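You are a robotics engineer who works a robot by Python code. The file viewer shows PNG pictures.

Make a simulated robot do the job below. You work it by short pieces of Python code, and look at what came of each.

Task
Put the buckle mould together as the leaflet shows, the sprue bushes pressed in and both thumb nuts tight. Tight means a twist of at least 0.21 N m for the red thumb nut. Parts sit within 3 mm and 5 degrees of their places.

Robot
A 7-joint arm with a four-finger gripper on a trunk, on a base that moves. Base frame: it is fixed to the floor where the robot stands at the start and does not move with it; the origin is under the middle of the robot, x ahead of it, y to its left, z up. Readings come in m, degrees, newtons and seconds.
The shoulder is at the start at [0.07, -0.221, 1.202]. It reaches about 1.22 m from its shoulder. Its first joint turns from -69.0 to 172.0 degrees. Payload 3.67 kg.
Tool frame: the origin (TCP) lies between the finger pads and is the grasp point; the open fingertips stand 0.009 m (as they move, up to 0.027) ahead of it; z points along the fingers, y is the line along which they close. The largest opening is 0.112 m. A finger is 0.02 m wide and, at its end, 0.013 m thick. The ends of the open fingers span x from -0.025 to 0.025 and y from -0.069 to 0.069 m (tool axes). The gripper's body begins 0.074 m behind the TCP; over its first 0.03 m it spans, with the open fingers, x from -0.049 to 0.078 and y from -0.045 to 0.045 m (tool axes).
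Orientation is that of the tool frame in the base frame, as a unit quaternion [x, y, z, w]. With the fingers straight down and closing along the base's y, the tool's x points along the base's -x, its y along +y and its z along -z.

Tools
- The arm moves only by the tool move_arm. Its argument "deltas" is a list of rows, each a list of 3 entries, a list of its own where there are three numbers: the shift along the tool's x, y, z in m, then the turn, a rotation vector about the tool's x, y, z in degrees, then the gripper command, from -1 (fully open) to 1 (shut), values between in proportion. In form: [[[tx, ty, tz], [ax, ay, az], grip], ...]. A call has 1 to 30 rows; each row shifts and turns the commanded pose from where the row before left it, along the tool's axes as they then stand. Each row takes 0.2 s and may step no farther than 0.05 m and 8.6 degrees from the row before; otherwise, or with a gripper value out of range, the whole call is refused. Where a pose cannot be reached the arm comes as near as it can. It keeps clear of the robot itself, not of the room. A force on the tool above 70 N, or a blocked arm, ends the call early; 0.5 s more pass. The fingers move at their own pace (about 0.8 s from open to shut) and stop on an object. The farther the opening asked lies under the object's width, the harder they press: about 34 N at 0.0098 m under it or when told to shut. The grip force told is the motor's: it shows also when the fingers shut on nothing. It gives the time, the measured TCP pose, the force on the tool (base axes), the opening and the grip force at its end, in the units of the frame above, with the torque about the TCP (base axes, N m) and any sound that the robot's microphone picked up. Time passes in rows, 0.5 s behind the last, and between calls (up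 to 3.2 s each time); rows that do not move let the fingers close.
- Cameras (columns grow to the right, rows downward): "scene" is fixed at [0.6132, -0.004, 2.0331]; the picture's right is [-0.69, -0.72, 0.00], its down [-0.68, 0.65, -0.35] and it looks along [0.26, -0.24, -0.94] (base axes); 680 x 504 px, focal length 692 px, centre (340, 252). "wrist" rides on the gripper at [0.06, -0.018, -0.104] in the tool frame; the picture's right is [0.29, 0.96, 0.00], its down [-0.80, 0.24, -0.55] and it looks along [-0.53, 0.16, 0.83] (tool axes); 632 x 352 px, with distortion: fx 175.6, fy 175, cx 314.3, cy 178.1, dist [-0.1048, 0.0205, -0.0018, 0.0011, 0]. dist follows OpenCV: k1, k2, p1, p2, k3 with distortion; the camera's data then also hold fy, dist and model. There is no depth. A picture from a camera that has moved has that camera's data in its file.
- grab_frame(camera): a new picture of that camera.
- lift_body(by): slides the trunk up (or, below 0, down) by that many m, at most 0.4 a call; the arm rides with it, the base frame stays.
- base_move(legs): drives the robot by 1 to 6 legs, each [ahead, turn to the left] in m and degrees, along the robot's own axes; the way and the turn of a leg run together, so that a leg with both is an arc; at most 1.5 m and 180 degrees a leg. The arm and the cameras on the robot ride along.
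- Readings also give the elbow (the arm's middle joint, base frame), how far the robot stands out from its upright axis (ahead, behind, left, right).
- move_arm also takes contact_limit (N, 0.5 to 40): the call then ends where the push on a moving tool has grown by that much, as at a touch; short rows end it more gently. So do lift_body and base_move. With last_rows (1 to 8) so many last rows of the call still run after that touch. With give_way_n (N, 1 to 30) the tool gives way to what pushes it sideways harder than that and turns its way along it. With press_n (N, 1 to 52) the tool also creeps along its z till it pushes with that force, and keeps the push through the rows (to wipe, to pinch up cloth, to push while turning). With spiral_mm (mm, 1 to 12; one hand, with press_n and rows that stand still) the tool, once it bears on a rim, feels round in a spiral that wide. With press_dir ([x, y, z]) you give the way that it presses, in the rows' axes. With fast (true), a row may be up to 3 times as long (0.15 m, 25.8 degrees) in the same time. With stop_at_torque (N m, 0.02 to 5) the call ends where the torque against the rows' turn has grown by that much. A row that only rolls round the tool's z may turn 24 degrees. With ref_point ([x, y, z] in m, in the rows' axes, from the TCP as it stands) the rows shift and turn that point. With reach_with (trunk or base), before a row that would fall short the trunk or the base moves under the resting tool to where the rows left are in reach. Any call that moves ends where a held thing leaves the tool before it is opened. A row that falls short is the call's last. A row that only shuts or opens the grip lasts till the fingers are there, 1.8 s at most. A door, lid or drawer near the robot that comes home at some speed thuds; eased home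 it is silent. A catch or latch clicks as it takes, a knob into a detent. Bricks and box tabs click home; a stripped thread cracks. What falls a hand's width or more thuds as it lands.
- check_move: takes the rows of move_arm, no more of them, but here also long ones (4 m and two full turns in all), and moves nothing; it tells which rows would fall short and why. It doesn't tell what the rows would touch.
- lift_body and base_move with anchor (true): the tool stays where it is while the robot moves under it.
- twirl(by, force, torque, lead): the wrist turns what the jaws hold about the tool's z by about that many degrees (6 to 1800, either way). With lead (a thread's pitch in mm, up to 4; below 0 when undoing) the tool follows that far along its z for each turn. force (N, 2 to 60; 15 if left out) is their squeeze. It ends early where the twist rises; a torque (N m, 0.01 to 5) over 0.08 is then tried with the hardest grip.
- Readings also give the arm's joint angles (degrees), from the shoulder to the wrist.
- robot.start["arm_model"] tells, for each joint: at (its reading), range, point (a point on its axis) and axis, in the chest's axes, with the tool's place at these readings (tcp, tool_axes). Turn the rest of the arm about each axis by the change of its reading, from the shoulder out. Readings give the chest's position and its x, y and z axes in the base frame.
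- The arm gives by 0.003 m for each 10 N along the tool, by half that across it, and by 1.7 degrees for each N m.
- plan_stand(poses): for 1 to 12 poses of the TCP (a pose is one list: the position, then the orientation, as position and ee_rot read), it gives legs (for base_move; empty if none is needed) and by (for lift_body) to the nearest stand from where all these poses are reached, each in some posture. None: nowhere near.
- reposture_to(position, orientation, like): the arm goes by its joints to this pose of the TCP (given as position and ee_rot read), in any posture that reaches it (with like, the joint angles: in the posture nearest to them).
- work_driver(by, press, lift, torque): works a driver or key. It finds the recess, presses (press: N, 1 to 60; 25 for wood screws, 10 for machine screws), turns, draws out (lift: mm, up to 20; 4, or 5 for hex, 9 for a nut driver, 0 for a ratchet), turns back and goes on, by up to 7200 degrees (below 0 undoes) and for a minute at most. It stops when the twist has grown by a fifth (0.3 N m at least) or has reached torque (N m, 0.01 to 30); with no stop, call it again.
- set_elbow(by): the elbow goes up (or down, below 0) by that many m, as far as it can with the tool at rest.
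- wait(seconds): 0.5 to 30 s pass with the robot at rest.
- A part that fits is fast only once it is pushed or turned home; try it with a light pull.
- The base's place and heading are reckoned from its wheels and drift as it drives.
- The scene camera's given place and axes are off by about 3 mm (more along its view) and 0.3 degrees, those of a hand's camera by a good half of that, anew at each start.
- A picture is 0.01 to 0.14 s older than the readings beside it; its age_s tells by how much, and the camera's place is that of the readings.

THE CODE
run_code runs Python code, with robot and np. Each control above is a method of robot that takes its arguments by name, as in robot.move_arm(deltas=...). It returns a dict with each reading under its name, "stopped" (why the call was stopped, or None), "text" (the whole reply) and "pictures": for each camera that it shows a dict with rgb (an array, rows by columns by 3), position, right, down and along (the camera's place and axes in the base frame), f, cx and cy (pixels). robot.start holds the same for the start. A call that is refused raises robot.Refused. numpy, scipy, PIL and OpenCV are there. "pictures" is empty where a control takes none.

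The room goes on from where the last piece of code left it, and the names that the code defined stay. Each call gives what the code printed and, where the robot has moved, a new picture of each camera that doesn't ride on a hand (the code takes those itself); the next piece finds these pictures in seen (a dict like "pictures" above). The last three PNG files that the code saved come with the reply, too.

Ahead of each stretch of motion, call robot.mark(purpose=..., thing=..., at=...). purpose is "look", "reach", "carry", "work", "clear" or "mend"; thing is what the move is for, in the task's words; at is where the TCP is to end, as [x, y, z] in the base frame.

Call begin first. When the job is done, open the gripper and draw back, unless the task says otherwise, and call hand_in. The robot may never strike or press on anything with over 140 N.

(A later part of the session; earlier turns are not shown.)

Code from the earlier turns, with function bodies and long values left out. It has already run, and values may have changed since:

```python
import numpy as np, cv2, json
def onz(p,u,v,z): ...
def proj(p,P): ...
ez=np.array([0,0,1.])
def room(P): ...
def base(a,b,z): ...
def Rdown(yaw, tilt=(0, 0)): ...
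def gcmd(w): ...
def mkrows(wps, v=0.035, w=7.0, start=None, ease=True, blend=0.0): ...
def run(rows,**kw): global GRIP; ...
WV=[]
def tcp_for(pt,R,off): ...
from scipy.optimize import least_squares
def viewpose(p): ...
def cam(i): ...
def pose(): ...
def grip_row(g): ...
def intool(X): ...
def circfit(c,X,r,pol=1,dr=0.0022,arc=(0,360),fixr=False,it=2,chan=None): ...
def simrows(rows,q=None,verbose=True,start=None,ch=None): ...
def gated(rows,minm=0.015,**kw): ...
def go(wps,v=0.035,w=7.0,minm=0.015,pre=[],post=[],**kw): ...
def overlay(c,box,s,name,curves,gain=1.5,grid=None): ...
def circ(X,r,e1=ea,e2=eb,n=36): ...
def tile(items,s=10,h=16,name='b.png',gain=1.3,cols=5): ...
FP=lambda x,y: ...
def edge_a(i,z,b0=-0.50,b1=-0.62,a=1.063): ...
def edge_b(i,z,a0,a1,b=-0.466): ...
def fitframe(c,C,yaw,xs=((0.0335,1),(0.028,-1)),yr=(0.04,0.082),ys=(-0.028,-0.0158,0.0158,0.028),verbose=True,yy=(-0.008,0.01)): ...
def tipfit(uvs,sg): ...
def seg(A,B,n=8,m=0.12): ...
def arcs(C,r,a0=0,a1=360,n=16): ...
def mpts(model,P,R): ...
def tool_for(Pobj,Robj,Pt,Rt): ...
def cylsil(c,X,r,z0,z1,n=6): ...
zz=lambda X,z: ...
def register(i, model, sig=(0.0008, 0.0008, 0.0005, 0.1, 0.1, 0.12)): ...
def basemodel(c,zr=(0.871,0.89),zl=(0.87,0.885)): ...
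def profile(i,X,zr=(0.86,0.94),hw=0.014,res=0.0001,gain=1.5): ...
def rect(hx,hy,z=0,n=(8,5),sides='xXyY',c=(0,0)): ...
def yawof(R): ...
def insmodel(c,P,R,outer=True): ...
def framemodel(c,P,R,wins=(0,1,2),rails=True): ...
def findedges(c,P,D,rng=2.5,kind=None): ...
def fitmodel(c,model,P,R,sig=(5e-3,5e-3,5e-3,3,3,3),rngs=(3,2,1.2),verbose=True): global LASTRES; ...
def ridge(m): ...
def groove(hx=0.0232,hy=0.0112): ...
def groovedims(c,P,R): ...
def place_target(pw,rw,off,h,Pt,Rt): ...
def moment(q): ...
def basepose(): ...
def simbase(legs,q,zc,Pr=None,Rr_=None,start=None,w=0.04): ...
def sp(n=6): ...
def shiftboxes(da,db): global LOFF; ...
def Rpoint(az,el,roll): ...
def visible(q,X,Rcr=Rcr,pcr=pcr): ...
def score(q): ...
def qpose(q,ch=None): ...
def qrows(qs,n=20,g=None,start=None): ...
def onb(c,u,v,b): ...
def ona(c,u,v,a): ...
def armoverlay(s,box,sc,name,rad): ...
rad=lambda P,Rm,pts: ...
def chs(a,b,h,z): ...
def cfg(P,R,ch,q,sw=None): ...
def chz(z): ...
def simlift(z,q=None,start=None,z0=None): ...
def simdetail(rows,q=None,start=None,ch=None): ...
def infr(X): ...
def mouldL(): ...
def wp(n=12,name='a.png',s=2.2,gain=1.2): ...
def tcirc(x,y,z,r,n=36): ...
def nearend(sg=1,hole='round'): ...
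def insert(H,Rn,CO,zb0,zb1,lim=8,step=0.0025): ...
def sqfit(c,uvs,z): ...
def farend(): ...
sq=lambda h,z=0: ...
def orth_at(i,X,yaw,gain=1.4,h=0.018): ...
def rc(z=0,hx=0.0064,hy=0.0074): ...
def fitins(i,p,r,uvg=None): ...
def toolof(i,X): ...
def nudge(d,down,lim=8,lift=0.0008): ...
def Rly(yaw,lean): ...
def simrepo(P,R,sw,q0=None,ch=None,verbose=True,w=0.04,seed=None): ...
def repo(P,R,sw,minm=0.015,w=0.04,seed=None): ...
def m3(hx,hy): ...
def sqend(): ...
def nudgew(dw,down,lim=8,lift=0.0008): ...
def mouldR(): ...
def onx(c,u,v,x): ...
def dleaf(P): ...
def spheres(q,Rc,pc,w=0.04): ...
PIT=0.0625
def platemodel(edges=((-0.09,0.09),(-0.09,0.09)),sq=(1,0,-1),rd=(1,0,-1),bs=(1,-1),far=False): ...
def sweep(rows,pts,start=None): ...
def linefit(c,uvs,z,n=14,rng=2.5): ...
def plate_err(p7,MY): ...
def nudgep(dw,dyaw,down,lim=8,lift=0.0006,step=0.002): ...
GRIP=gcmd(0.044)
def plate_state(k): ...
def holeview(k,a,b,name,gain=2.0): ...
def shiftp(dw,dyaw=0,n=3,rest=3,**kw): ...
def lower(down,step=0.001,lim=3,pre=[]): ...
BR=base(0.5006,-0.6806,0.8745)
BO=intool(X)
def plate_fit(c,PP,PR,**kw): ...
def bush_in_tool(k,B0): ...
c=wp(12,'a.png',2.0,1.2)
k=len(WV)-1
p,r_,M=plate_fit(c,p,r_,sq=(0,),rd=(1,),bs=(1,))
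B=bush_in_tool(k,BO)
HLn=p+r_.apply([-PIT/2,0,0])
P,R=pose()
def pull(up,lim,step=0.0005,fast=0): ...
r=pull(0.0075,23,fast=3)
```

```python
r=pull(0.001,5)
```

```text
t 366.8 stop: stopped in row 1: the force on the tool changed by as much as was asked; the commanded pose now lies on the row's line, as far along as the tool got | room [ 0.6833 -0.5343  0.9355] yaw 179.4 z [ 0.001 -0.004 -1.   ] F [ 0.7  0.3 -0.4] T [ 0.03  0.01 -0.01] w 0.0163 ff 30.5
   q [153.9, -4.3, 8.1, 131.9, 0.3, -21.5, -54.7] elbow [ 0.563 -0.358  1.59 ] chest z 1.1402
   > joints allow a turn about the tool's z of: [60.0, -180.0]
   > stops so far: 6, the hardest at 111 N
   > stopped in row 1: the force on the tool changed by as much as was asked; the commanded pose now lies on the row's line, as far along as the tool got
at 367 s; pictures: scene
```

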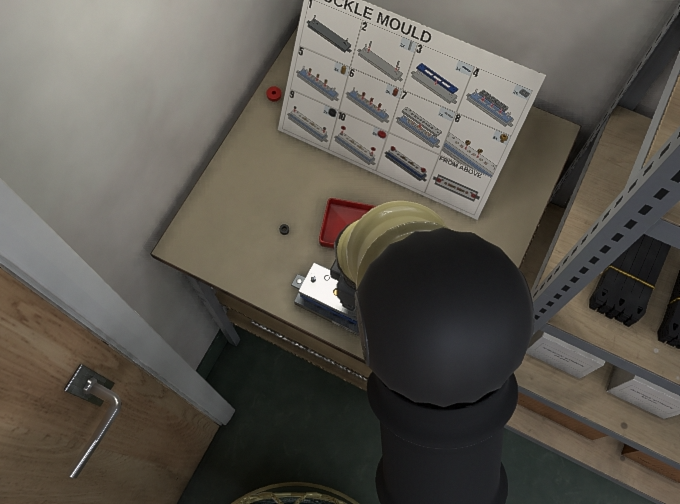

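```python
P,R=pose(); dz=R.inv().apply(ez)
r=run([[[float(x) for x in dz*0.0013],[0,0,0],GRIP]]+[grip_row(GRIP)]*4)
```

```text
t 367.8 stop: None | room [ 0.6829 -0.5342  0.9355] yaw 179.4 z [ 0.001 -0.006 -1.   ] F [ 1.9 -2.1 -2.6] T [-0.02 -0.02 -0.05] w 0.0163 ff 30.1
   q [153.9, -4.3, 8.1, 132.0, 0.3, -21.4, -54.7] elbow [ 0.565 -0.36   1.589] chest z 1.1402
   > mean force: [2.15, -1.45, -2.35]
   > joints allow a turn about the tool's z of: [60.0, -180.0]
   > stops so far: 6, the hardest at 111 N
at 368 s; pictures: scene
```

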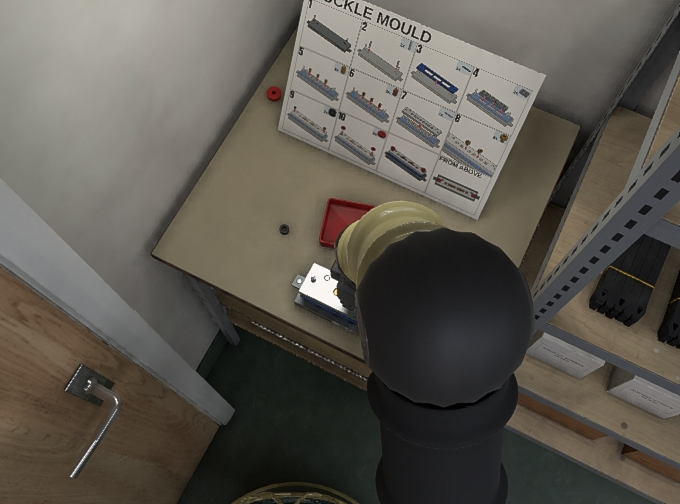

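```python
P,R=pose()
robot.mark(purpose='reach',thing='sprue bush',at=[float(x) for x in zz(BR,0.893)])
r=go([(zz(P,0.957),None,gcmd(0.030)),(zz(0.5*P+0.5*BR,0.968),Rdown(130),None),(zz(0.08*P+0.92*BR,0.945),Rdown(95),None),(zz(BR,0.922),Rdown(90),None)],v=[0.02,0.035,0.035,0.03],w=8,pre=[grip_row(gcmd(0.030))],minm=0.012)
c=wp(12,'a.png',2.0,1.2)
X,r_b,e=circfit(c,BR,0.0037,pol=1,dr=0.003,it=3); print(room(X).round(4),round(r_b,4),round(e,5),'in tool',intool(X))
```

```text
sim 15 rows q [146.  -2. -21. 123.  29. -28. -16.] sw -13 err 0.000 dq 4 | rack 36 | elbow [ 0.56 -0.43  1.55]
t 371.5 stop: None | room [ 0.5019 -0.6808  0.9237] yaw 90.3 z [-0.002  0.003 -1.   ] F [-0.1  0.   0.2] T [0.   0.04 0.03] w 0.0306 ff 0.0
   q [145.8, -1.8, -20.6, 122.5, 27.6, -28.6, -15.4] elbow [ 0.556 -0.429  1.551] chest z 1.1406
   > joints allow a turn about the tool's z of: [70.0, -240.0]
   > stops so far: 6, the hardest at 111 N
view 105
[ 0.501  -0.6812  0.8745] 0.0036 0.0 in tool [-0.001  -0.0018  0.0488]
at 372 s; pictures: scene, a.png
```

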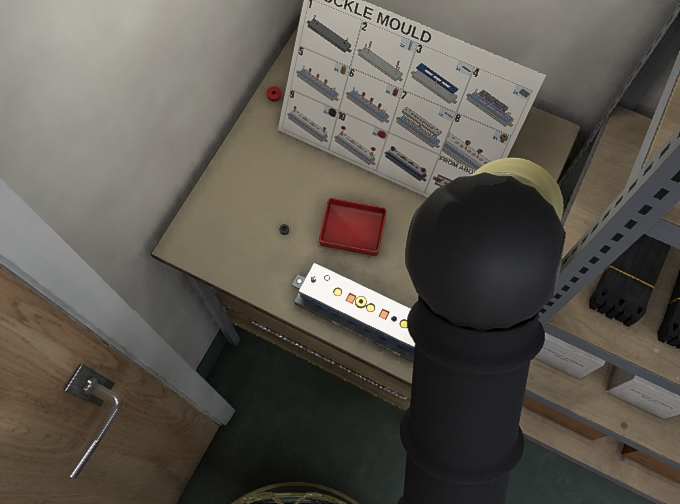

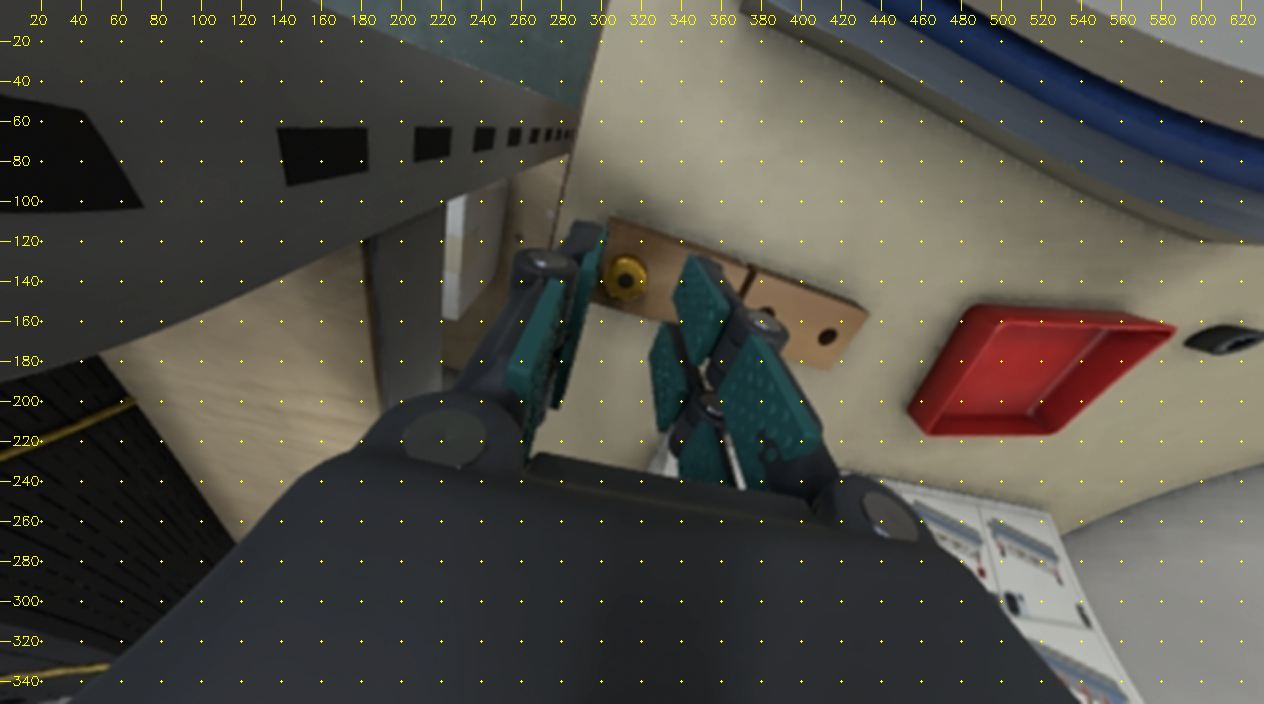

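```python
BR=X.copy()
r=go([(zz(BR,0.8930),Rdown(90),gcmd(0.026))],v=0.012,minm=0.005,contact_limit=8)
c=wp(12,'a.png',2.0,1.2)
X,r_b,e=circfit(c,BR,0.0037,pol=1,dr=0.003,it=3); print(room(X).round(4),round(r_b,4),round(e,5),'in tool',intool(X))
Pk,Rk=viewpose(WV[-1]); print(Rk.inv().apply(X-Pk))
```

```text
sim 4 rows q [143.  -0. -20. 123.  28. -25. -16.] sw -12 err 0.000 dq 1 | rack 36 | elbow [ 0.55 -0.45  1.54]
t 373.2 stop: None | room [ 0.4992 -0.6808  0.8949] yaw 89.8 z [ 0.003  0.002 -1.   ] F [-1.3  1.2  5.8] T [ 0.07 -0.09 -0.01] w 0.0266 ff 0.1
   q [143.5, 0.3, -19.5, 122.7, 28.2, -24.9, -15.9] elbow [ 0.544 -0.454  1.541] chest z 1.1406
   > joints allow a turn about the tool's z of: [90.0, -240.0]
   > stops so far: 6, the hardest at 111 N
view 106
[ 0.5007 -0.6814  0.8745] 0.0037 0.00011 in tool [-0.0011  0.001   0.0196]
[-0.0011  0.001   0.0196]
at 373 s; pictures: scene, a.png
```

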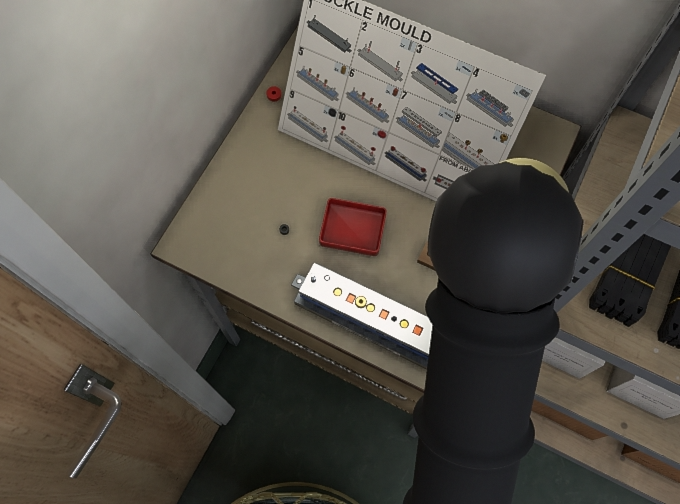

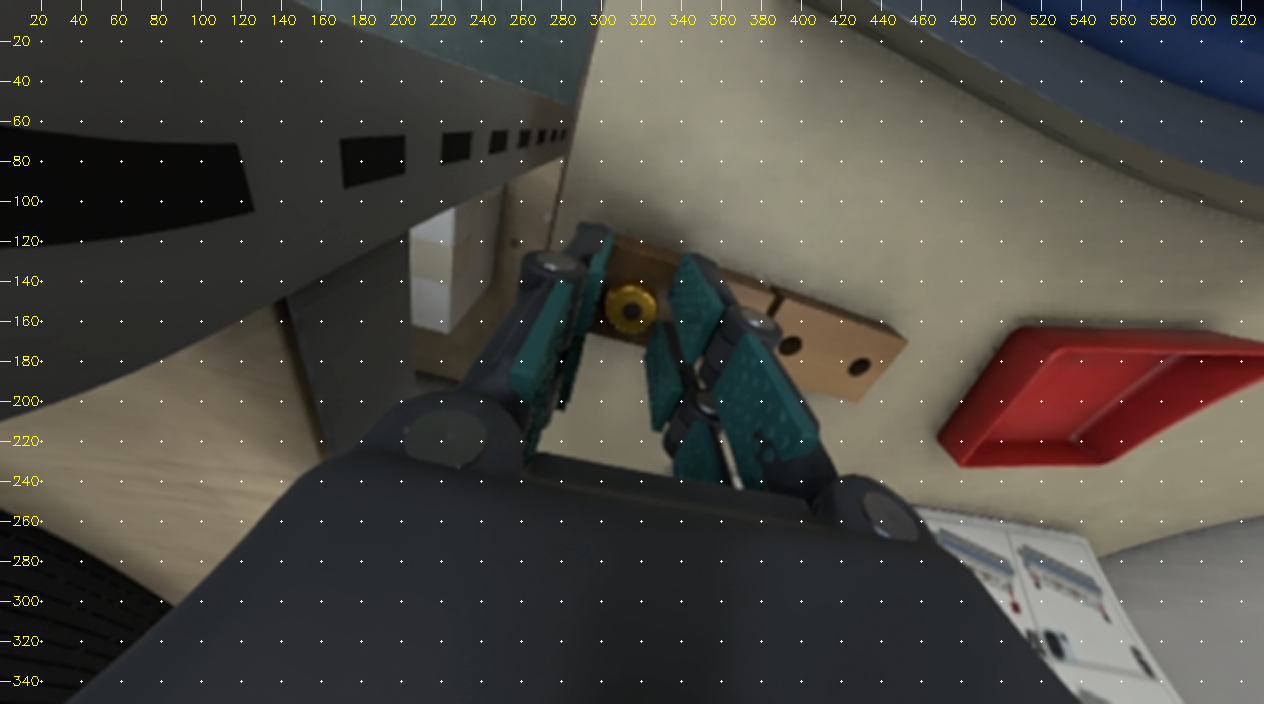

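```python
P,R=pose(); d=np.array([-0.0006,0.0008,-0.0032])
rows=[[[float(x) for x in d],[0,0,0],gcmd(0.0225)],grip_row(gcmd(0.014)),grip_row(gcmd(0.007))]
r=gated(rows,minm=0.005,contact_limit=20)
c=wp(12,'a.png',2.0,1.2)
X,r_b,e=circfit(c,BR,0.0037,pol=1,dr=0.003,it=3); print(room(X).round(4),round(r_b,4),round(e,5),'in tool',intool(X))
# block top height from the empty hole of the left bush and block corners
tile([(k,base(0.5404,-0.6814,0.864)) for k in (101,105,106,107)]+[(k,BR) for k in (98,99,105,107)],s=8,h=24,name='b.png',gain=1.8,cols=4)
```

```text
sim 3 rows q [144.  -0. -20. 123.  28. -25. -16.] sw -11 err 0.000 dq 1 | rack 35 | elbow [ 0.55 -0.45  1.54]
t 374.6 stop: None | room [ 0.5006 -0.6812  0.8952] yaw 89.8 z [ 0.003 -0.    -1.   ] F [-0.1  0.8  0.8] T [ 0.03 -0.02  0.  ] w 0.0162 ff 30.8
   q [143.5, 0.0, -19.5, 122.6, 28.2, -25.1, -15.7] elbow [ 0.547 -0.452  1.535] chest z 1.1406
   > mean force: [-0.03, 0.26, 0.16]
   > joints allow a turn about the tool's z of: [90.0, -240.0]
   > stops so far: 6, the hardest at 111 N
view 107
[ 0.5013 -0.6815  0.8745] 0.0038 0.0 in tool [-0.0004  0.      0.0212]
at 375 s; pictures: scene, a.png, b.png
```

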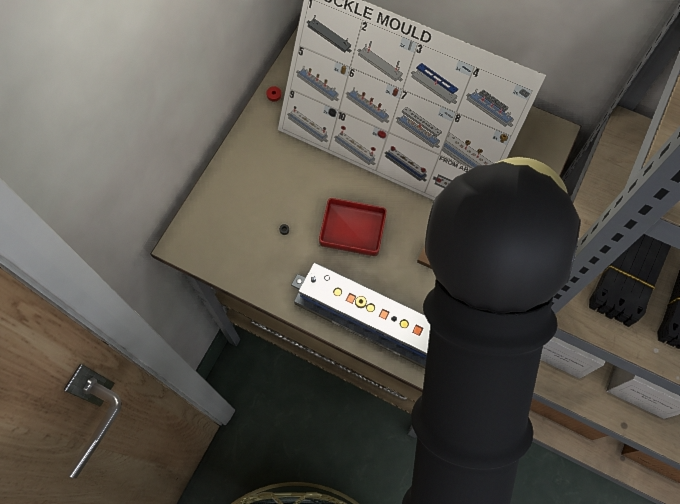

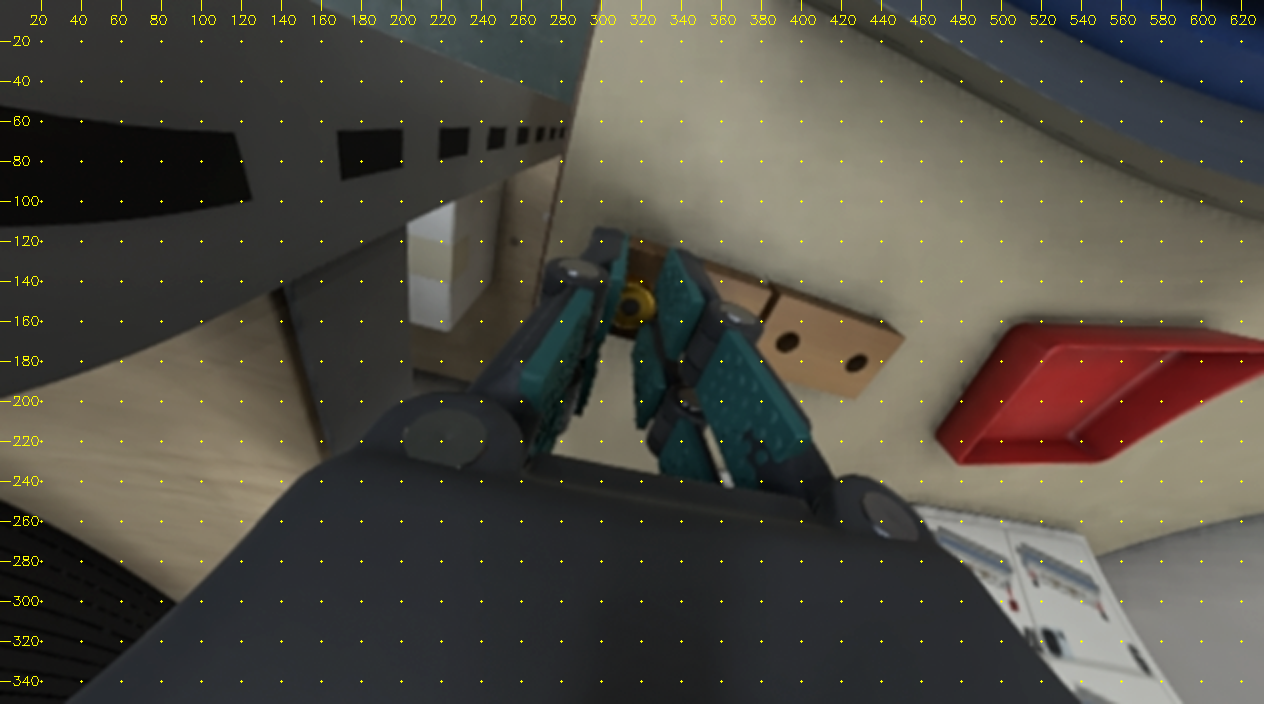

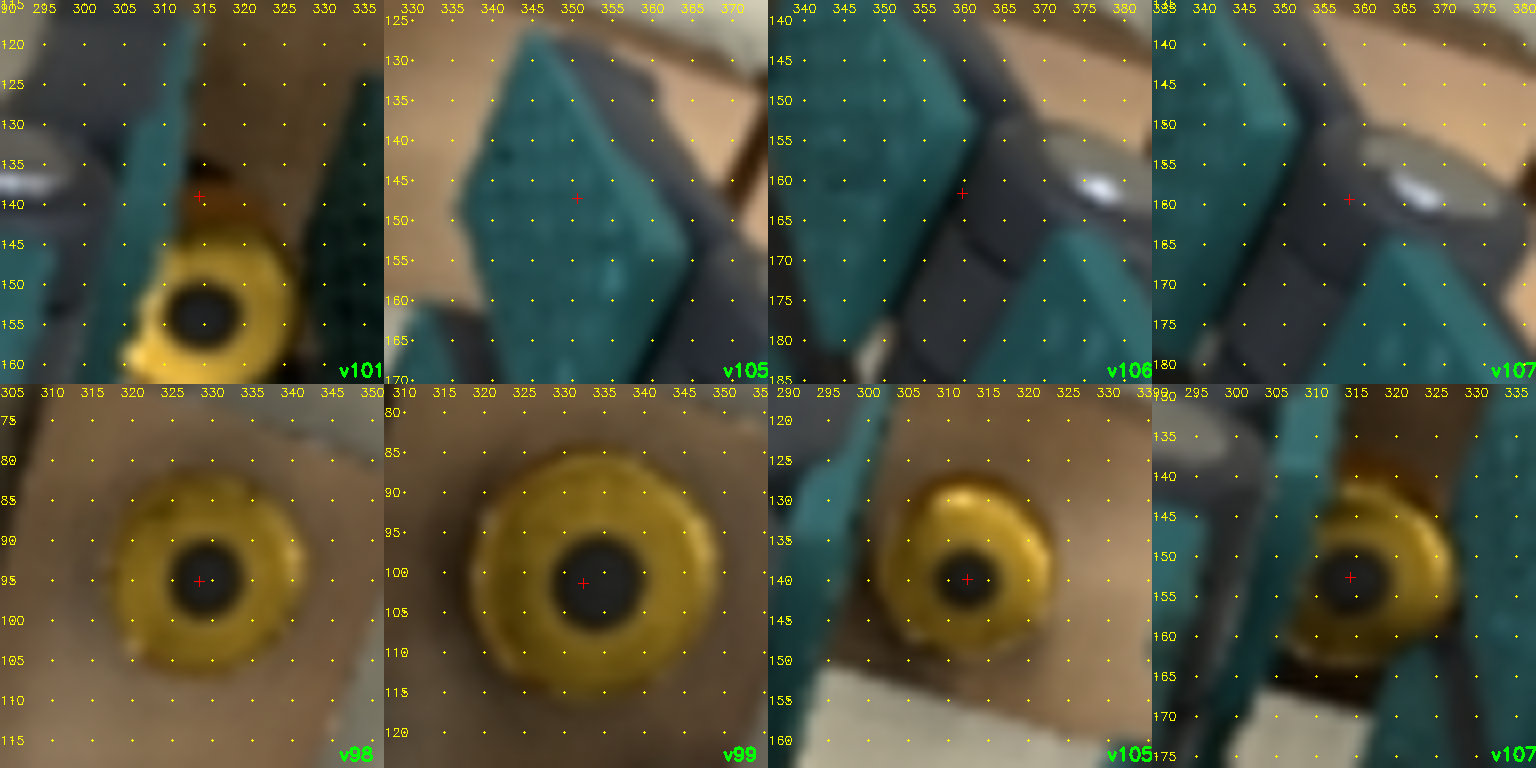

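```python
BO=intool(X)
HR=p+r_.apply([PIT/2,0,0]); print(room(HR))
P,R=pose()
robot.mark(purpose='carry',thing='sprue bush',at=[float(x) for x in zz(HR,0.937)])
r=go([(zz(P,0.916),None,None)],v=0.006,minm=0.005,contact_limit=10)
if not r['stopped']:
    P,R=pose(); H=tcp_for(zz(HR,0.957-0.0212),Rdown(179.5),BO)
    r=go([(zz(0.85*P+0.15*H,0.955),Rdown(105),None),(zz(0.2*P+0.8*H,0.975),Rdown(170),None),(H,Rdown(179.5),None)],v=0.035,w=8)
    c=wp(12,'a.png',2.0,1.2); k=len(WV)-1
    p,r_,M=plate_fit(c,p,r_,sq=(1,),rd=(1,),bs=())
    B=bush_in_tool(k,BO); P,R=viewpose(WV[k])
    HRn=p+r_.apply([PIT/2,0,0]); print('hole',room(HRn).round(4),'bush axis',room(P+R.apply(B+[0,0,0.022])).round(4))
    overlay(c,(270,20,380,200),6,'b.png',[(c,p+r_.apply(M),(255,0,0)),(c,HRn+np.array([x[0] for x in arcs([0,0,0],0.00495,n=16)]),(0,255,0))],gain=1.3)
```

```text
[ 0.6216 -0.5325  0.9061]
sim 5 rows q [145.  -1. -20. 123.  28. -27. -15.] sw -12 err 0.000 dq 1 | rack 36 | elbow [ 0.55 -0.44  1.55]
t 376.1 stop: None | room [ 0.4999 -0.6814  0.9148] yaw 89.8 z [ 0.  0. -1.] F [-0.7  0.5 -0.7] T [ 0.04 -0.   -0.02] w 0.0162 ff 30.7
   q [145.3, -1.5, -20.7, 122.7, 28.8, -27.5, -16.4] elbow [ 0.552 -0.435  1.548] chest z 1.1397
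   > joints allow a turn about the tool's z of: [70.0, -240.0]
   > stops so far: 6, the hardest at 111 N
sim 13 rows q [158.  -0.   3. 136.  -3. -22. -59.] sw 1 err 0.000 dq 4 | rack 34 | elbow [ 0.51 -0.35  1.61]
t 379.3 stop: None | room [ 0.6218 -0.5329  0.9583] yaw 179.5 z [ 0.007  0.003 -1.   ] F [ 0.8  0.5 -0.9] T [ 0.04 -0.01  0.  ] w 0.0162 ff 30.8
   q [158.3, 0.6, 2.9, 135.8, -3.3, -22.6, -58.0] elbow [ 0.509 -0.347  1.613] chest z 1.1402
   > joints allow a turn about the tool's z of: [80.0, -180.0]
   > stops so far: 6, the hardest at 111 N
view 108
fit d mm [-0.97 -0.53 -0.01] deg [-0.    0.   -0.05] n 22 / 24 med px 0.12
[ 0.6538 -0.5335  0.9061] yaw 179.27
bush in tool [-0.0004 -0.0001  0.0212] r 0.0037
hole [ 0.6226 -0.5331  0.9061] bush axis [ 0.6227 -0.5329  0.915 ]
at 379 s; pictures: scene, a.png, b.png
```

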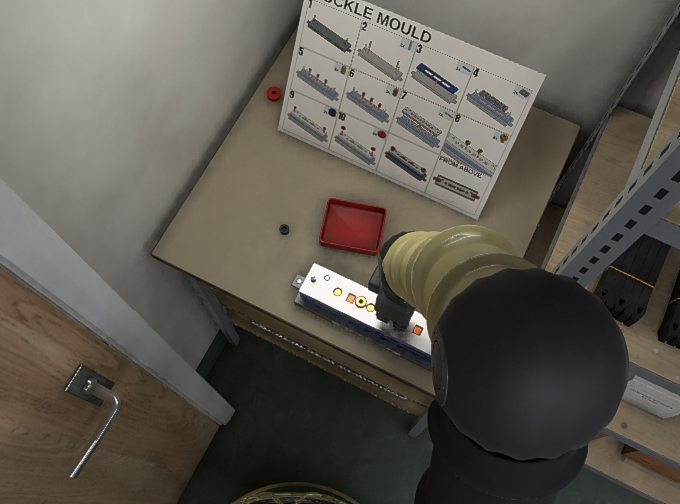

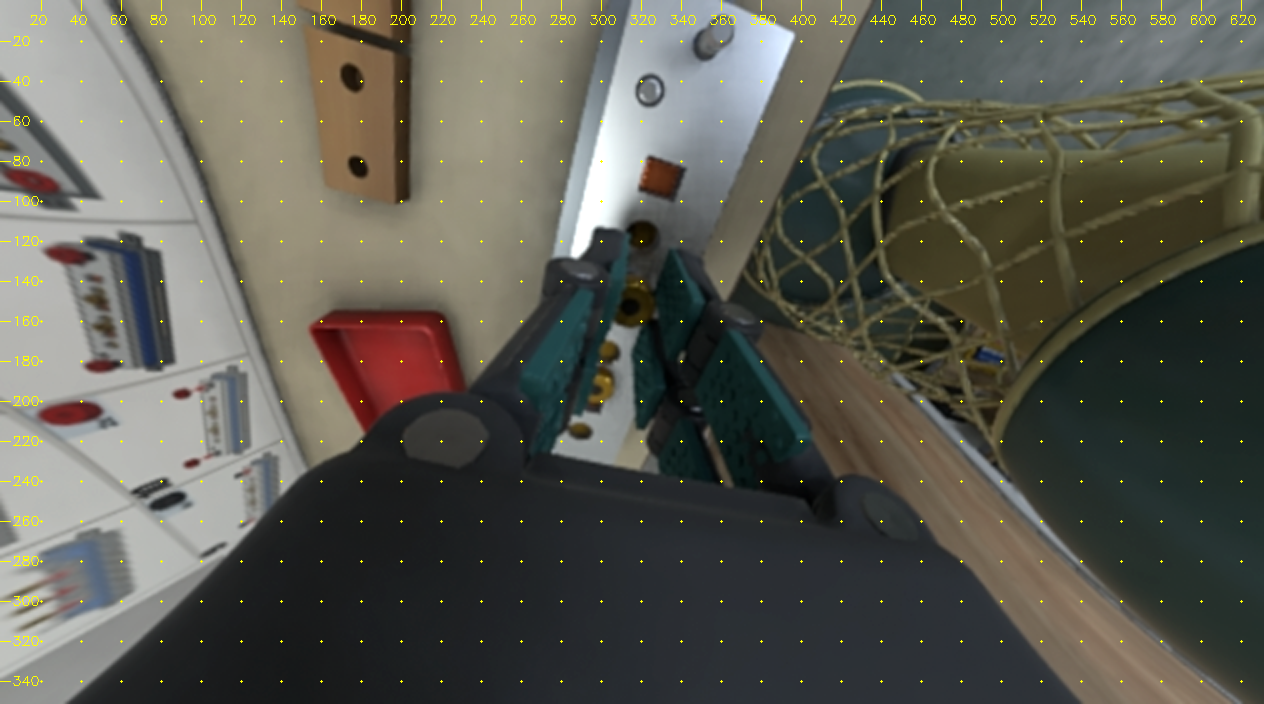

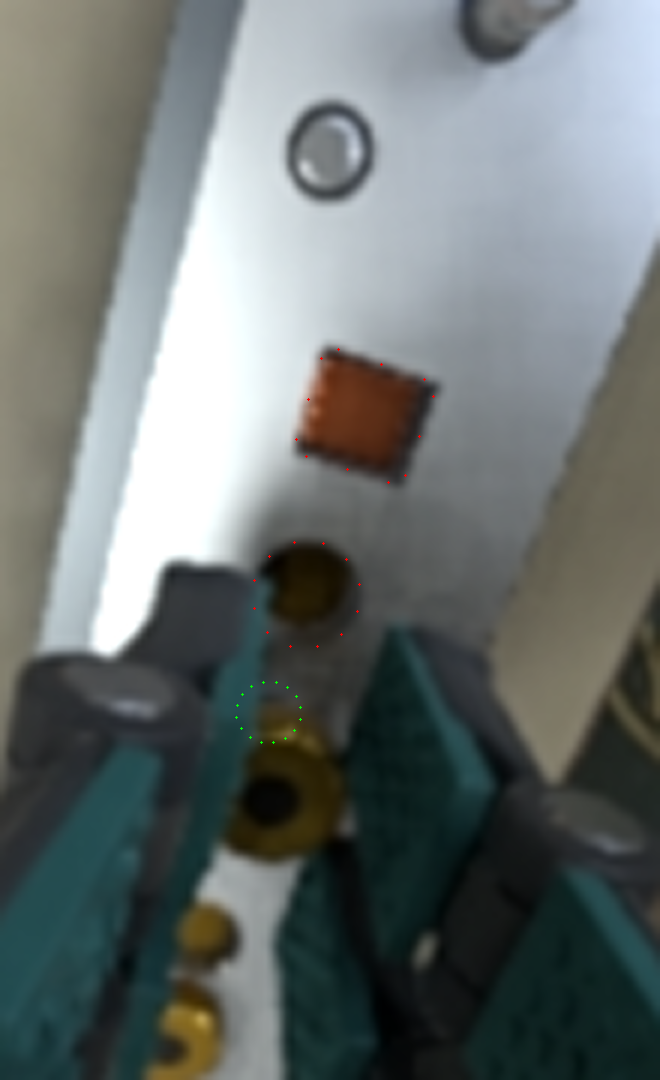

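```python
P,R=pose(); d=R.inv().apply(base(-0.0001,-0.0001,-0.003))
r=lower(0.021,0.0015,8,pre=[[[float(x) for x in d],[0,0,0],GRIP]])
c=wp(12,'a.png',2.0,1.2); k=len(WV)-1
p,r_,M=plate_fit(c,p,r_,sq=(1,),rd=(),bs=())
B=bush_in_tool(k,BO); P,R=viewpose(WV[k])
HRn=p+r_.apply([PIT/2,0,0]); print('hole',room(HRn).round(4),'bush axis',room(P+R.apply(B+[0,0,0.0105])).round(4))
```

```text
sim 15 rows q [155.   0.   3. 136.  -3. -19. -58.] sw 1 err 0.000 dq 1 |  | elbow [ 0.52 -0.37  1.6 ]
t 383.0 stop: stopped in row 15: the force on the tool changed by as much as was asked; the commanded pose now lies on the row's line, as far along as the tool got | room [ 0.6211 -0.5321  0.9363] yaw 179.4 z [ 0.007  0.003 -1.   ] F [ 1.1 -0.7  1.2] T [ 0.01 -0.03 -0.04] w 0.0162 ff 31.2
   q [155.6, 0.4, 2.8, 136.1, -3.6, -19.7, -57.8] elbow [ 0.516 -0.368  1.6  ] chest z 1.1401
   > joints allow a turn about the tool's z of: [90.0, -180.0]
   > heard: snap
   > stops so far: 6, the hardest at 111 N
   > stopped in row 15: the force on the tool changed by as much as was asked; the commanded pose now lies on the row's line, as far along as the tool got
view 109
fit d mm [ 0.11  0.98 -0.13] deg [-0.    0.    0.07] n 12 / 12 med px 0.10
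[ 0.6537 -0.5325  0.9063] yaw 179.20
bush in tool [-0.0004 -0.0002  0.0212] r 0.0038
hole [ 0.6225 -0.5321  0.9063] bush axis [ 0.6224 -0.5323  0.905 ]
at 383 s; pictures: scene, a.png
```

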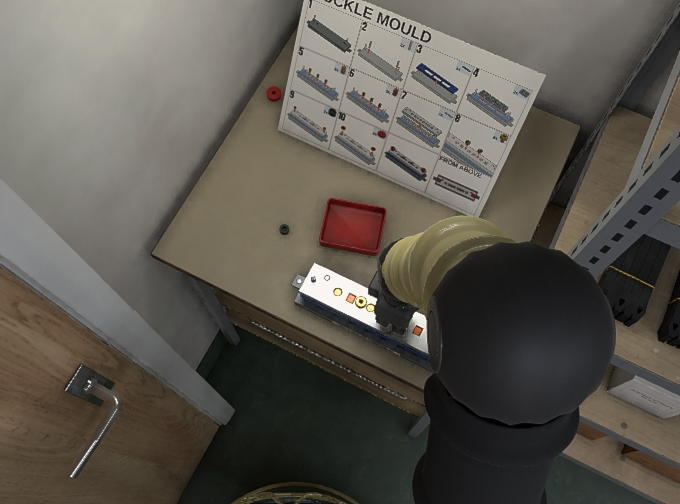

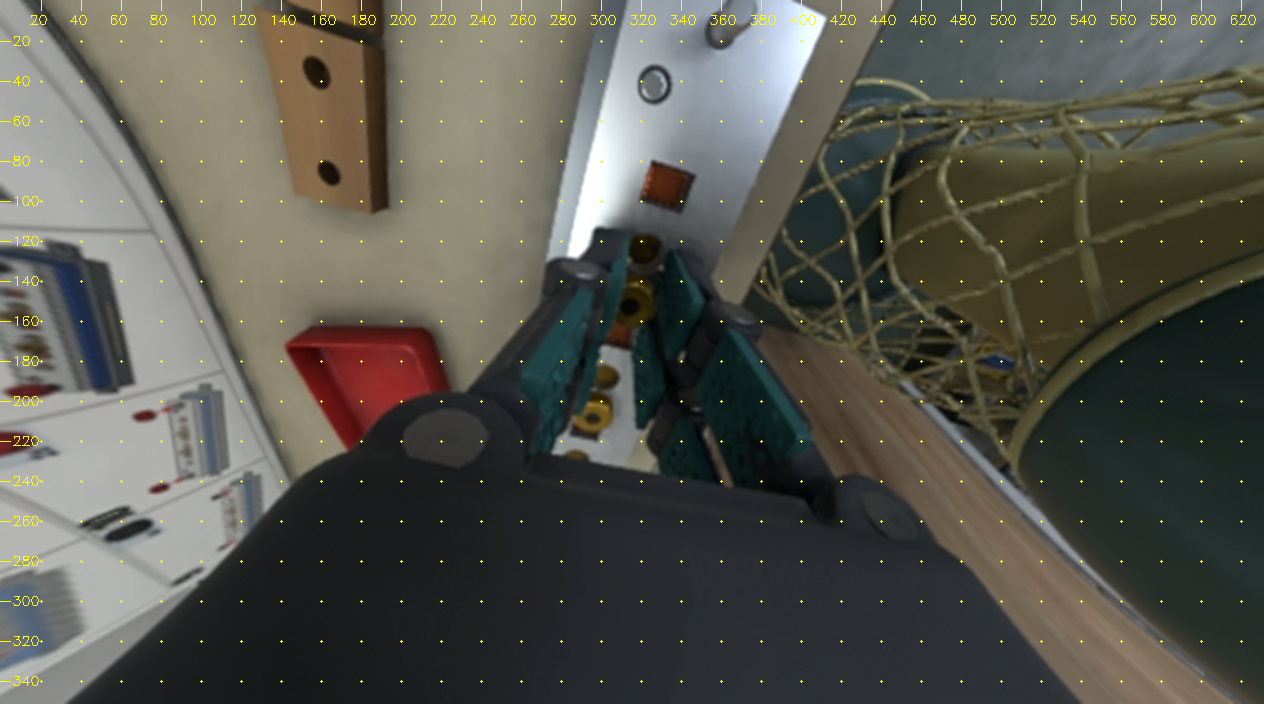

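```python
P,R=pose(); dz=R.inv().apply(ez)
robot.mark(purpose='work',thing='sprue bush',at=[float(x) for x in P])
up=lambda h:[[float(x) for x in dz*h],[0,0,0],GRIP]
r=run([up(-0.0022)]*3+[grip_row(GRIP)]*3)
r=run([up(0.0028)]*3+[grip_row(GRIP)]*4)
```

```text
t 384.2 stop: None | room [ 0.6211 -0.532   0.9363] yaw 179.4 z [ 0.004 -0.001 -1.   ] F [-2.5 -3.  18.4] T [-0.    0.08 -0.02] w 0.0162 ff 31.1
   q [155.5, 0.3, 2.8, 136.1, -3.6, -19.4, -57.6] elbow [ 0.518 -0.367  1.598] chest z 1.14
   > mean force: [-1.19, -3.64, 18.06]
   > joints allow a turn about the tool's z of: [90.0, -180.0]
   > stops so far: 6, the hardest at 111 N
t 385.7 stop: None | room [ 0.6211 -0.5335  0.9379] yaw 179.4 z [ 0.003  0.006 -1.   ] F [ 1.7  1.  -4.9] T [0.   0.   0.02] w 0.0162 ff 30.1
   q [155.8, 0.4, 2.8, 136.1, -3.7, -19.9, -57.6] elbow [ 0.518 -0.366  1.599] chest z 1.1396
   > mean force: [1.46, 0.25, -5.67]
   > joints allow a turn about the tool's z of: [90.0, -180.0]
   > stops so far: 6, the hardest at 111 N
at 386 s; pictures: scene
```

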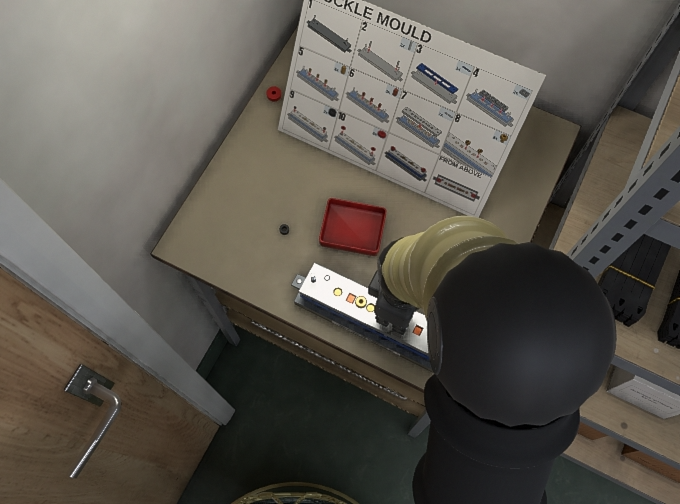

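```python
r=run([up(-0.002)]*2+[grip_row(GRIP)]*2)
SPF_=base(0.873,-0.612,0.857)
L=[]
for k in range(len(WV)):
    ck=cam(k); uv=proj(ck,np.array([SPF_]))[0]; d=np.linalg.norm(SPF_-ck['position']); al=np.dot(SPF_-ck['position'],ck['along'])
    if 10<uv[0]<622 and 10<uv[1]<342 and al>0.4*d and d<0.235: L.append(k); print(k,uv.round(0),round(d,3),room(ck['position']).round(3))
tile([(k,SPF_) for k in L[-15:]],s=7,h=22,name='a.png',gain=1.8,cols=5)
```

```text
t 386.6 stop: None | room [ 0.6198 -0.5325  0.9375] yaw 179.4 z [ 0.005  0.003 -1.   ] F [-2.9 -1.2  5.2] T [ 0.01 -0.   -0.02] w 0.0162 ff 30.1
   q [155.6, 0.4, 2.8, 136.1, -3.7, -19.6, -57.6] elbow [ 0.52  -0.367  1.6  ] chest z 1.1398
   > mean force: [-2.02, -1.24, 5.74]
   > joints allow a turn about the tool's z of: [90.0, -180.0]
   > stops so far: 6, the hardest at 111 N
14 [198.  98.] 0.156 [ 0.948 -0.577  0.989]
15 [195. 130.] 0.203 [ 0.972 -0.534  1.016]
16 [171. 144.] 0.176 [ 0.972 -0.534  0.98 ]
17 [171. 144.] 0.176 [ 0.972 -0.534  0.98 ]
18 [189. 134.] 0.192 [ 0.971 -0.534  1.003]
27 [318. 176.] 0.215 [ 0.847 -0.497  1.037]
28 [320. 199.] 0.179 [ 0.846 -0.498  0.993]
59 [233.  95.] 0.192 [ 0.917 -0.679  1.031]
60 [216.  96.] 0.159 [ 0.91  -0.679  0.996]
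at 387 s; pictures: scene, a.png
```

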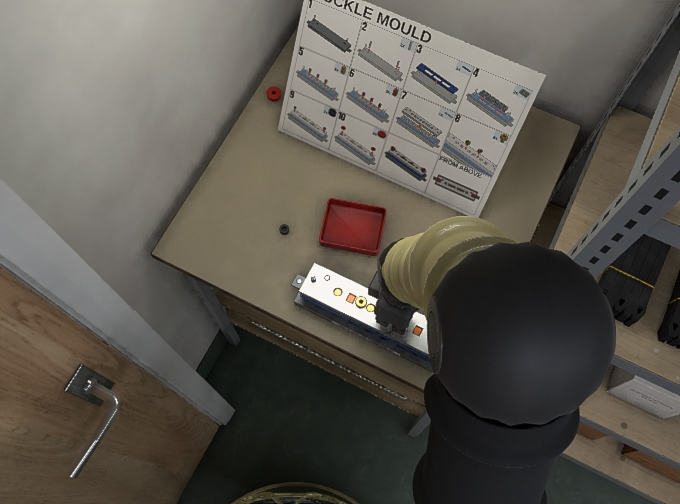

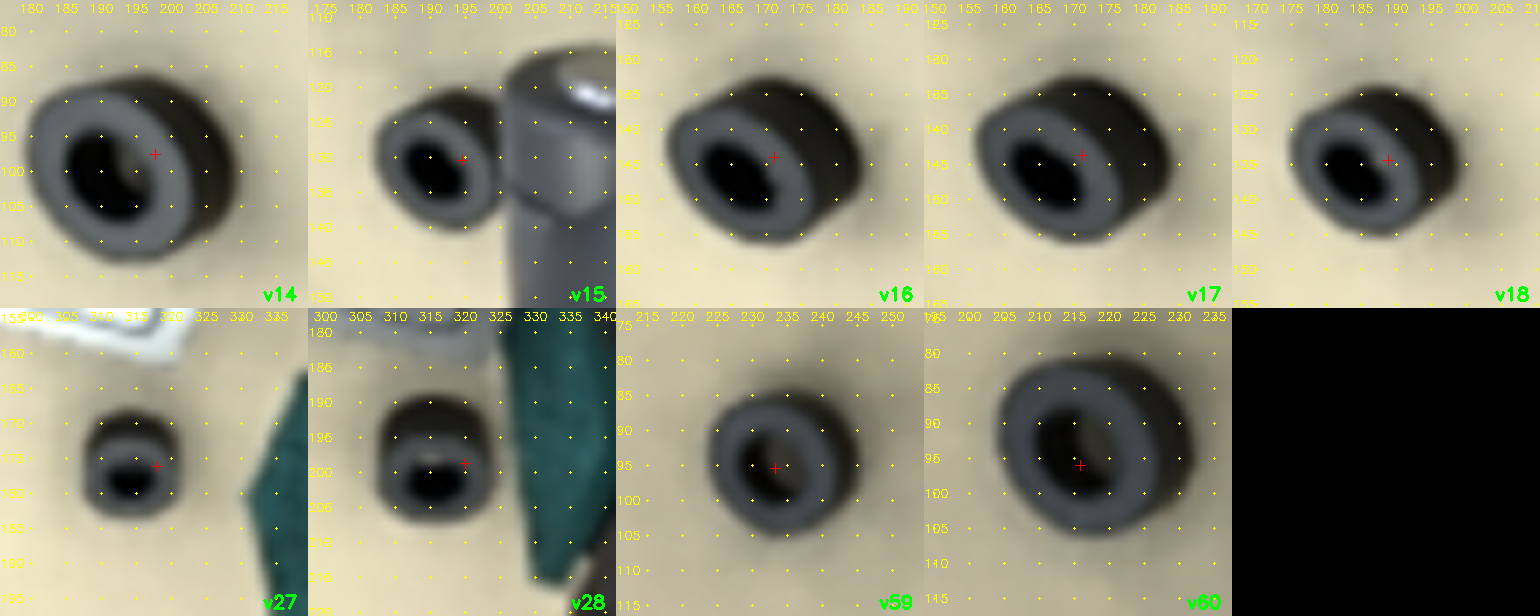

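```python
c=wp(12,'a.png',2.0,1.2); k=len(WV)-1
def flow(k0,k1,boxes):
    g0=WV[k0]['flt'].mean(-1).astype(np.float32); g1=WV[k1]['flt'].mean(-1).astype(np.float32)
    for nm,(x0,y0,x1,y1) in boxes.items():
        Wm=np.array([[1,0,x0],[0,1,y0]],np.float32)
        cc,Wm=cv2.findTransformECC(g0[y0:y1,x0:x1],g1,Wm,cv2.MOTION_TRANSLATION,(3,100,1e-6),None,1)
        print(nm,(Wm[:,2]-[x0,y0]).round(2),round(cc,3))
flow(109,k,{'block':(140,20,200,112),'tray':(138,155,200,200),'sq':(315,75,352,108),'pin':(312,28,340,56),'stud':(348,2,380,28),'leaf':(40,170,125,250)})
print(room(viewpose(WV[109])[0]),room(viewpose(WV[k])[0]))
# predicted shift of the block for +1 mm of height
c9=cam(109); Xb=base(0.58,-0.68,0.865); print(proj(c9,np.array([Xb,Xb-0.001*ez])))
```

```text
view 110
block [0.19 0.28] 0.998
tray [0.32 0.04] 0.999
sq [0.02 0.05] 0.999
pin [-0.1   0.06] 0.994
stud [-0.18  0.08] 0.996
leaf [ 0.57 -0.09] 0.999
[ 0.6218 -0.5322  0.9367] [ 0.6211 -0.5323  0.9373]
[[160.9965  41.9248]
 [161.8739  42.048 ]]
at 387 s; pictures: a.png
```

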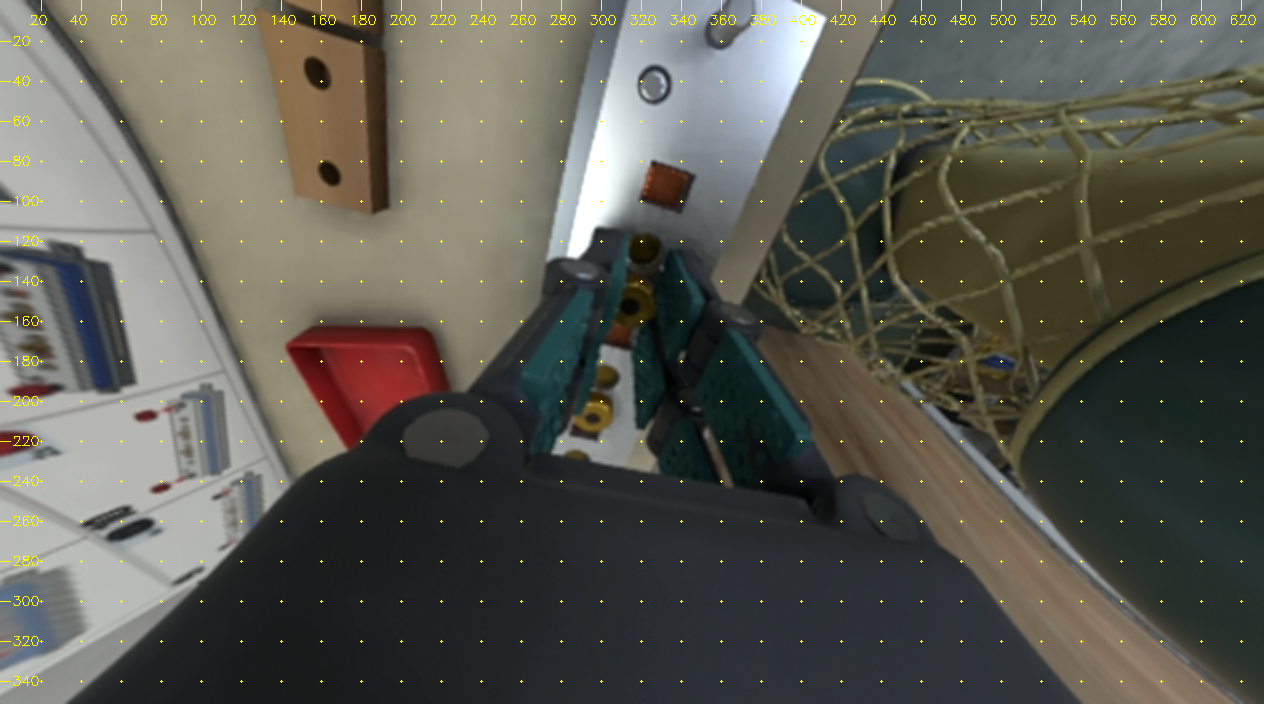

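```python
def cylfit(c,X,ro,ri,h,z0=0.848,fix=(),rngs=(4,2.5,1.5),name=None,gain=1.8,bot=True,mask=None,verbose=True):
    x=np.array([X[0],X[1],ro,ri,h]); x0=x.copy(); sg=np.array([0.01,0.01,0.003,0.003,0.005])
    for f_ in fix: sg[f_]=1e-6
    dv=np.array(c['position'])[:2]-x[:2]; a0=np.arctan2(dv[1],dv[0])
    th=np.radians(np.arange(0,360,12)); tb=a0+np.radians(np.arange(-60,61,12))
    def pts(x):
        P=[];D=[]
        for t,r,z in [(th,x[2],z0+x[4]),(th,x[3],z0+x[4])]+([(tb,x[2],z0)] if bot else []):
            P.append(np.stack([x[0]+r*np.cos(t),x[1]+r*np.sin(t),np.full_like(t,z)],1)); D.append(np.stack([-np.sin(t),np.cos(t),0*t],1))
        return np.vstack(P),np.vstack(D)
    for rng in rngs:
        P,D=pts(x); E,nv,ok=findedges(c,P,D,rng,np.zeros(len(P),bool))
        if mask is not None: ok=ok&mask(P)
        def f(x):
            e=(((proj(c,pts(x)[0])-E)*nv).sum(1)/0.25)[ok]; e=np.sign(e)*np.sqrt(2*np.log1p(e*e/2)); return np.r_[e*0.6,(x-x0)/sg]
        x=least_squares(f,x,x_scale=1e-3).x
    P,D=pts(x); res=np.abs(((proj(c,P)-E)*nv).sum(1))[ok]
    X=np.array([x[0],x[1],z0+x[4]])
    if verbose: print(room(X).round(4),'ro %.4f ri %.4f h %.4f'%tuple(x[2:]),'n',ok.sum(),'med %.2f'%np.median(res))
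    if name:
        u,v=proj(c,X)[0].astype(int); overlay(c,(max(u-30,0),max(v-30,0),u+30,v+30),10,name,[(c,P,(255,0,0))],gain=gain)
    return X,x[2:]
for k,(u,v) in {14:(191,100.5),16:(166,146.5),28:(315.5,201),60:(215.5,94)}.items():
    ck=cam(k); X0=onz(ck,u,v,0.858); X,sz=cylfit(ck,X0,0.009,0.0046,0.010,rngs=(2,1.5,1.2),name='b.png')
```

```text
[ 0.8679 -0.615   0.8575] ro 0.0089 ri 0.0046 h 0.0095 n 70 med 0.10
[ 0.8686 -0.6154  0.8576] ro 0.0088 ri 0.0042 h 0.0096 n 69 med 0.10
[ 0.8694 -0.6159  0.8576] ro 0.0087 ri 0.0040 h 0.0096 n 70 med 0.10
[ 0.8744 -0.6119  0.8575] ro 0.0090 ri 0.0047 h 0.0095 n 70 med 0.12
at 387 s; pictures: b.png
```

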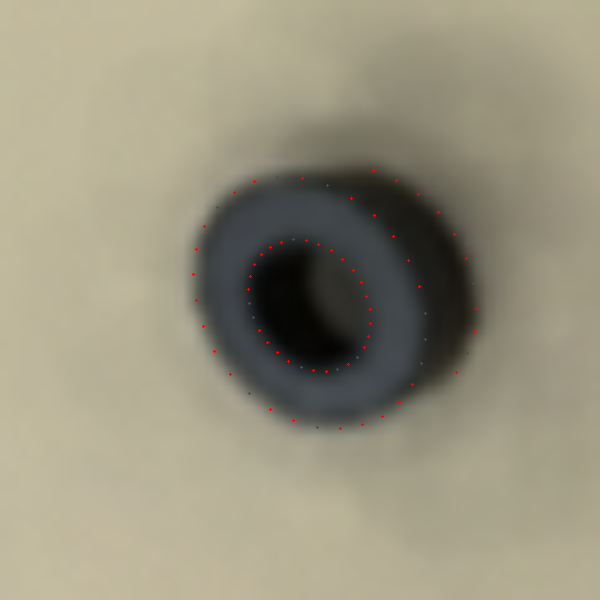

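```python
SPF_=base(0.8745,-0.612,0.8576)
P,R=pose()
for yaw in (180,200,220):
    rows=mkrows([(zz(P,0.965),None,gcmd(0.03)),(zz(0.4*P+0.6*SPF_,0.975),Rdown((180+yaw)/2),None),(zz(0.05*P+0.95*SPF_,0.94),Rdown(yaw),None),(zz(SPF_,0.88),None,None)])
    print(yaw); simrows(rows); print(robot.check_move(deltas=rows)['text'][:200])
    print(sweep(rows,np.array([base(0.7733,-0.5357,0.931),base(0.684,-0.534,0.916)])) if 'sweep' in globals() else '')
```

```text
180
sim 11 rows q [139. -14.  13. 106.   3. -31. -48.] sw -2 err 0.000 dq 4 |  | elbow [ 0.69 -0.41  1.49]
every row is in reach
held: rack 0
0.0
200
sim 11 rows q [138. -11.  16. 106.  -6. -31. -61.] sw 3 err 0.000 dq 4 |  | elbow [ 0.67 -0.43  1.49]
every row is in reach
held: rack 0 wallB 0
0.0
220
sim 11 rows q [137.  -7.  18. 106. -15. -32. -73.] sw 8 err 0.000 dq 4 |  | elbow [ 0.64 -0.45  1.49]
every row is in reach
held: rack 0 wallB 0
0.0
at 387 s; pictures: scene
```

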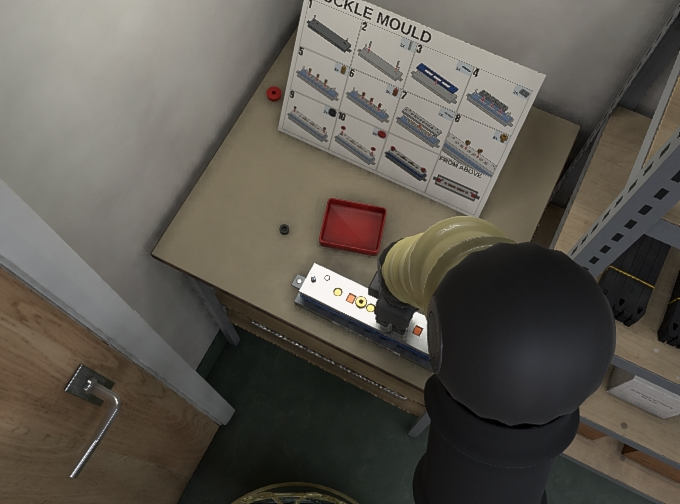

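```python
P,R=pose()
robot.mark(purpose='reach',thing='spacer',at=[float(x) for x in zz(SPF_,0.880)])
r=go([(zz(P,0.963),None,gcmd(0.028)),(zz(0.7*P+0.3*SPF_,0.975),Rdown(180),None),(zz(0.35*P+0.65*SPF_,0.972),None,None),(zz(0.05*P+0.95*SPF_,0.94),None,None),(zz(SPF_,0.908),None,None)],v=[0.02,0.04,0.04,0.04,0.03],pre=[grip_row(gcmd(0.028))])
c=wp(12,'a.png',2.0,1.2)
X,sz=cylfit(c,SPF_,0.009,0.0046,0.0096,fix=(4,),name='b.png'); print(intool(X))
```

```text
sim 11 rows q [141. -13.  13. 106.   3. -33. -48.] sw -2 err 0.000 dq 5 |  | elbow [ 0.68 -0.39  1.51]
t 390.1 stop: None | room [ 0.8731 -0.6093  0.9046] yaw -179.8 z [-0.003 -0.004 -1.   ] F [ 0.1 -0.4 -0.3] T [-0.02 -0.    0.  ] w 0.028 ff 0.1
   q [141.2, -13.5, 13.7, 106.5, 2.5, -32.9, -47.5] elbow [ 0.678 -0.394  1.509] chest z 1.1396
   > joints allow a turn about the tool's z of: [0.0, -180.0]
   > stops so far: 6, the hardest at 111 N
view 111
[ 0.8742 -0.6127  0.8576] ro 0.0088 ri 0.0048 h 0.0096 n 63 med 0.18
[-0.0012 -0.0038  0.0464]
at 390 s; pictures: scene, a.png, b.png
```

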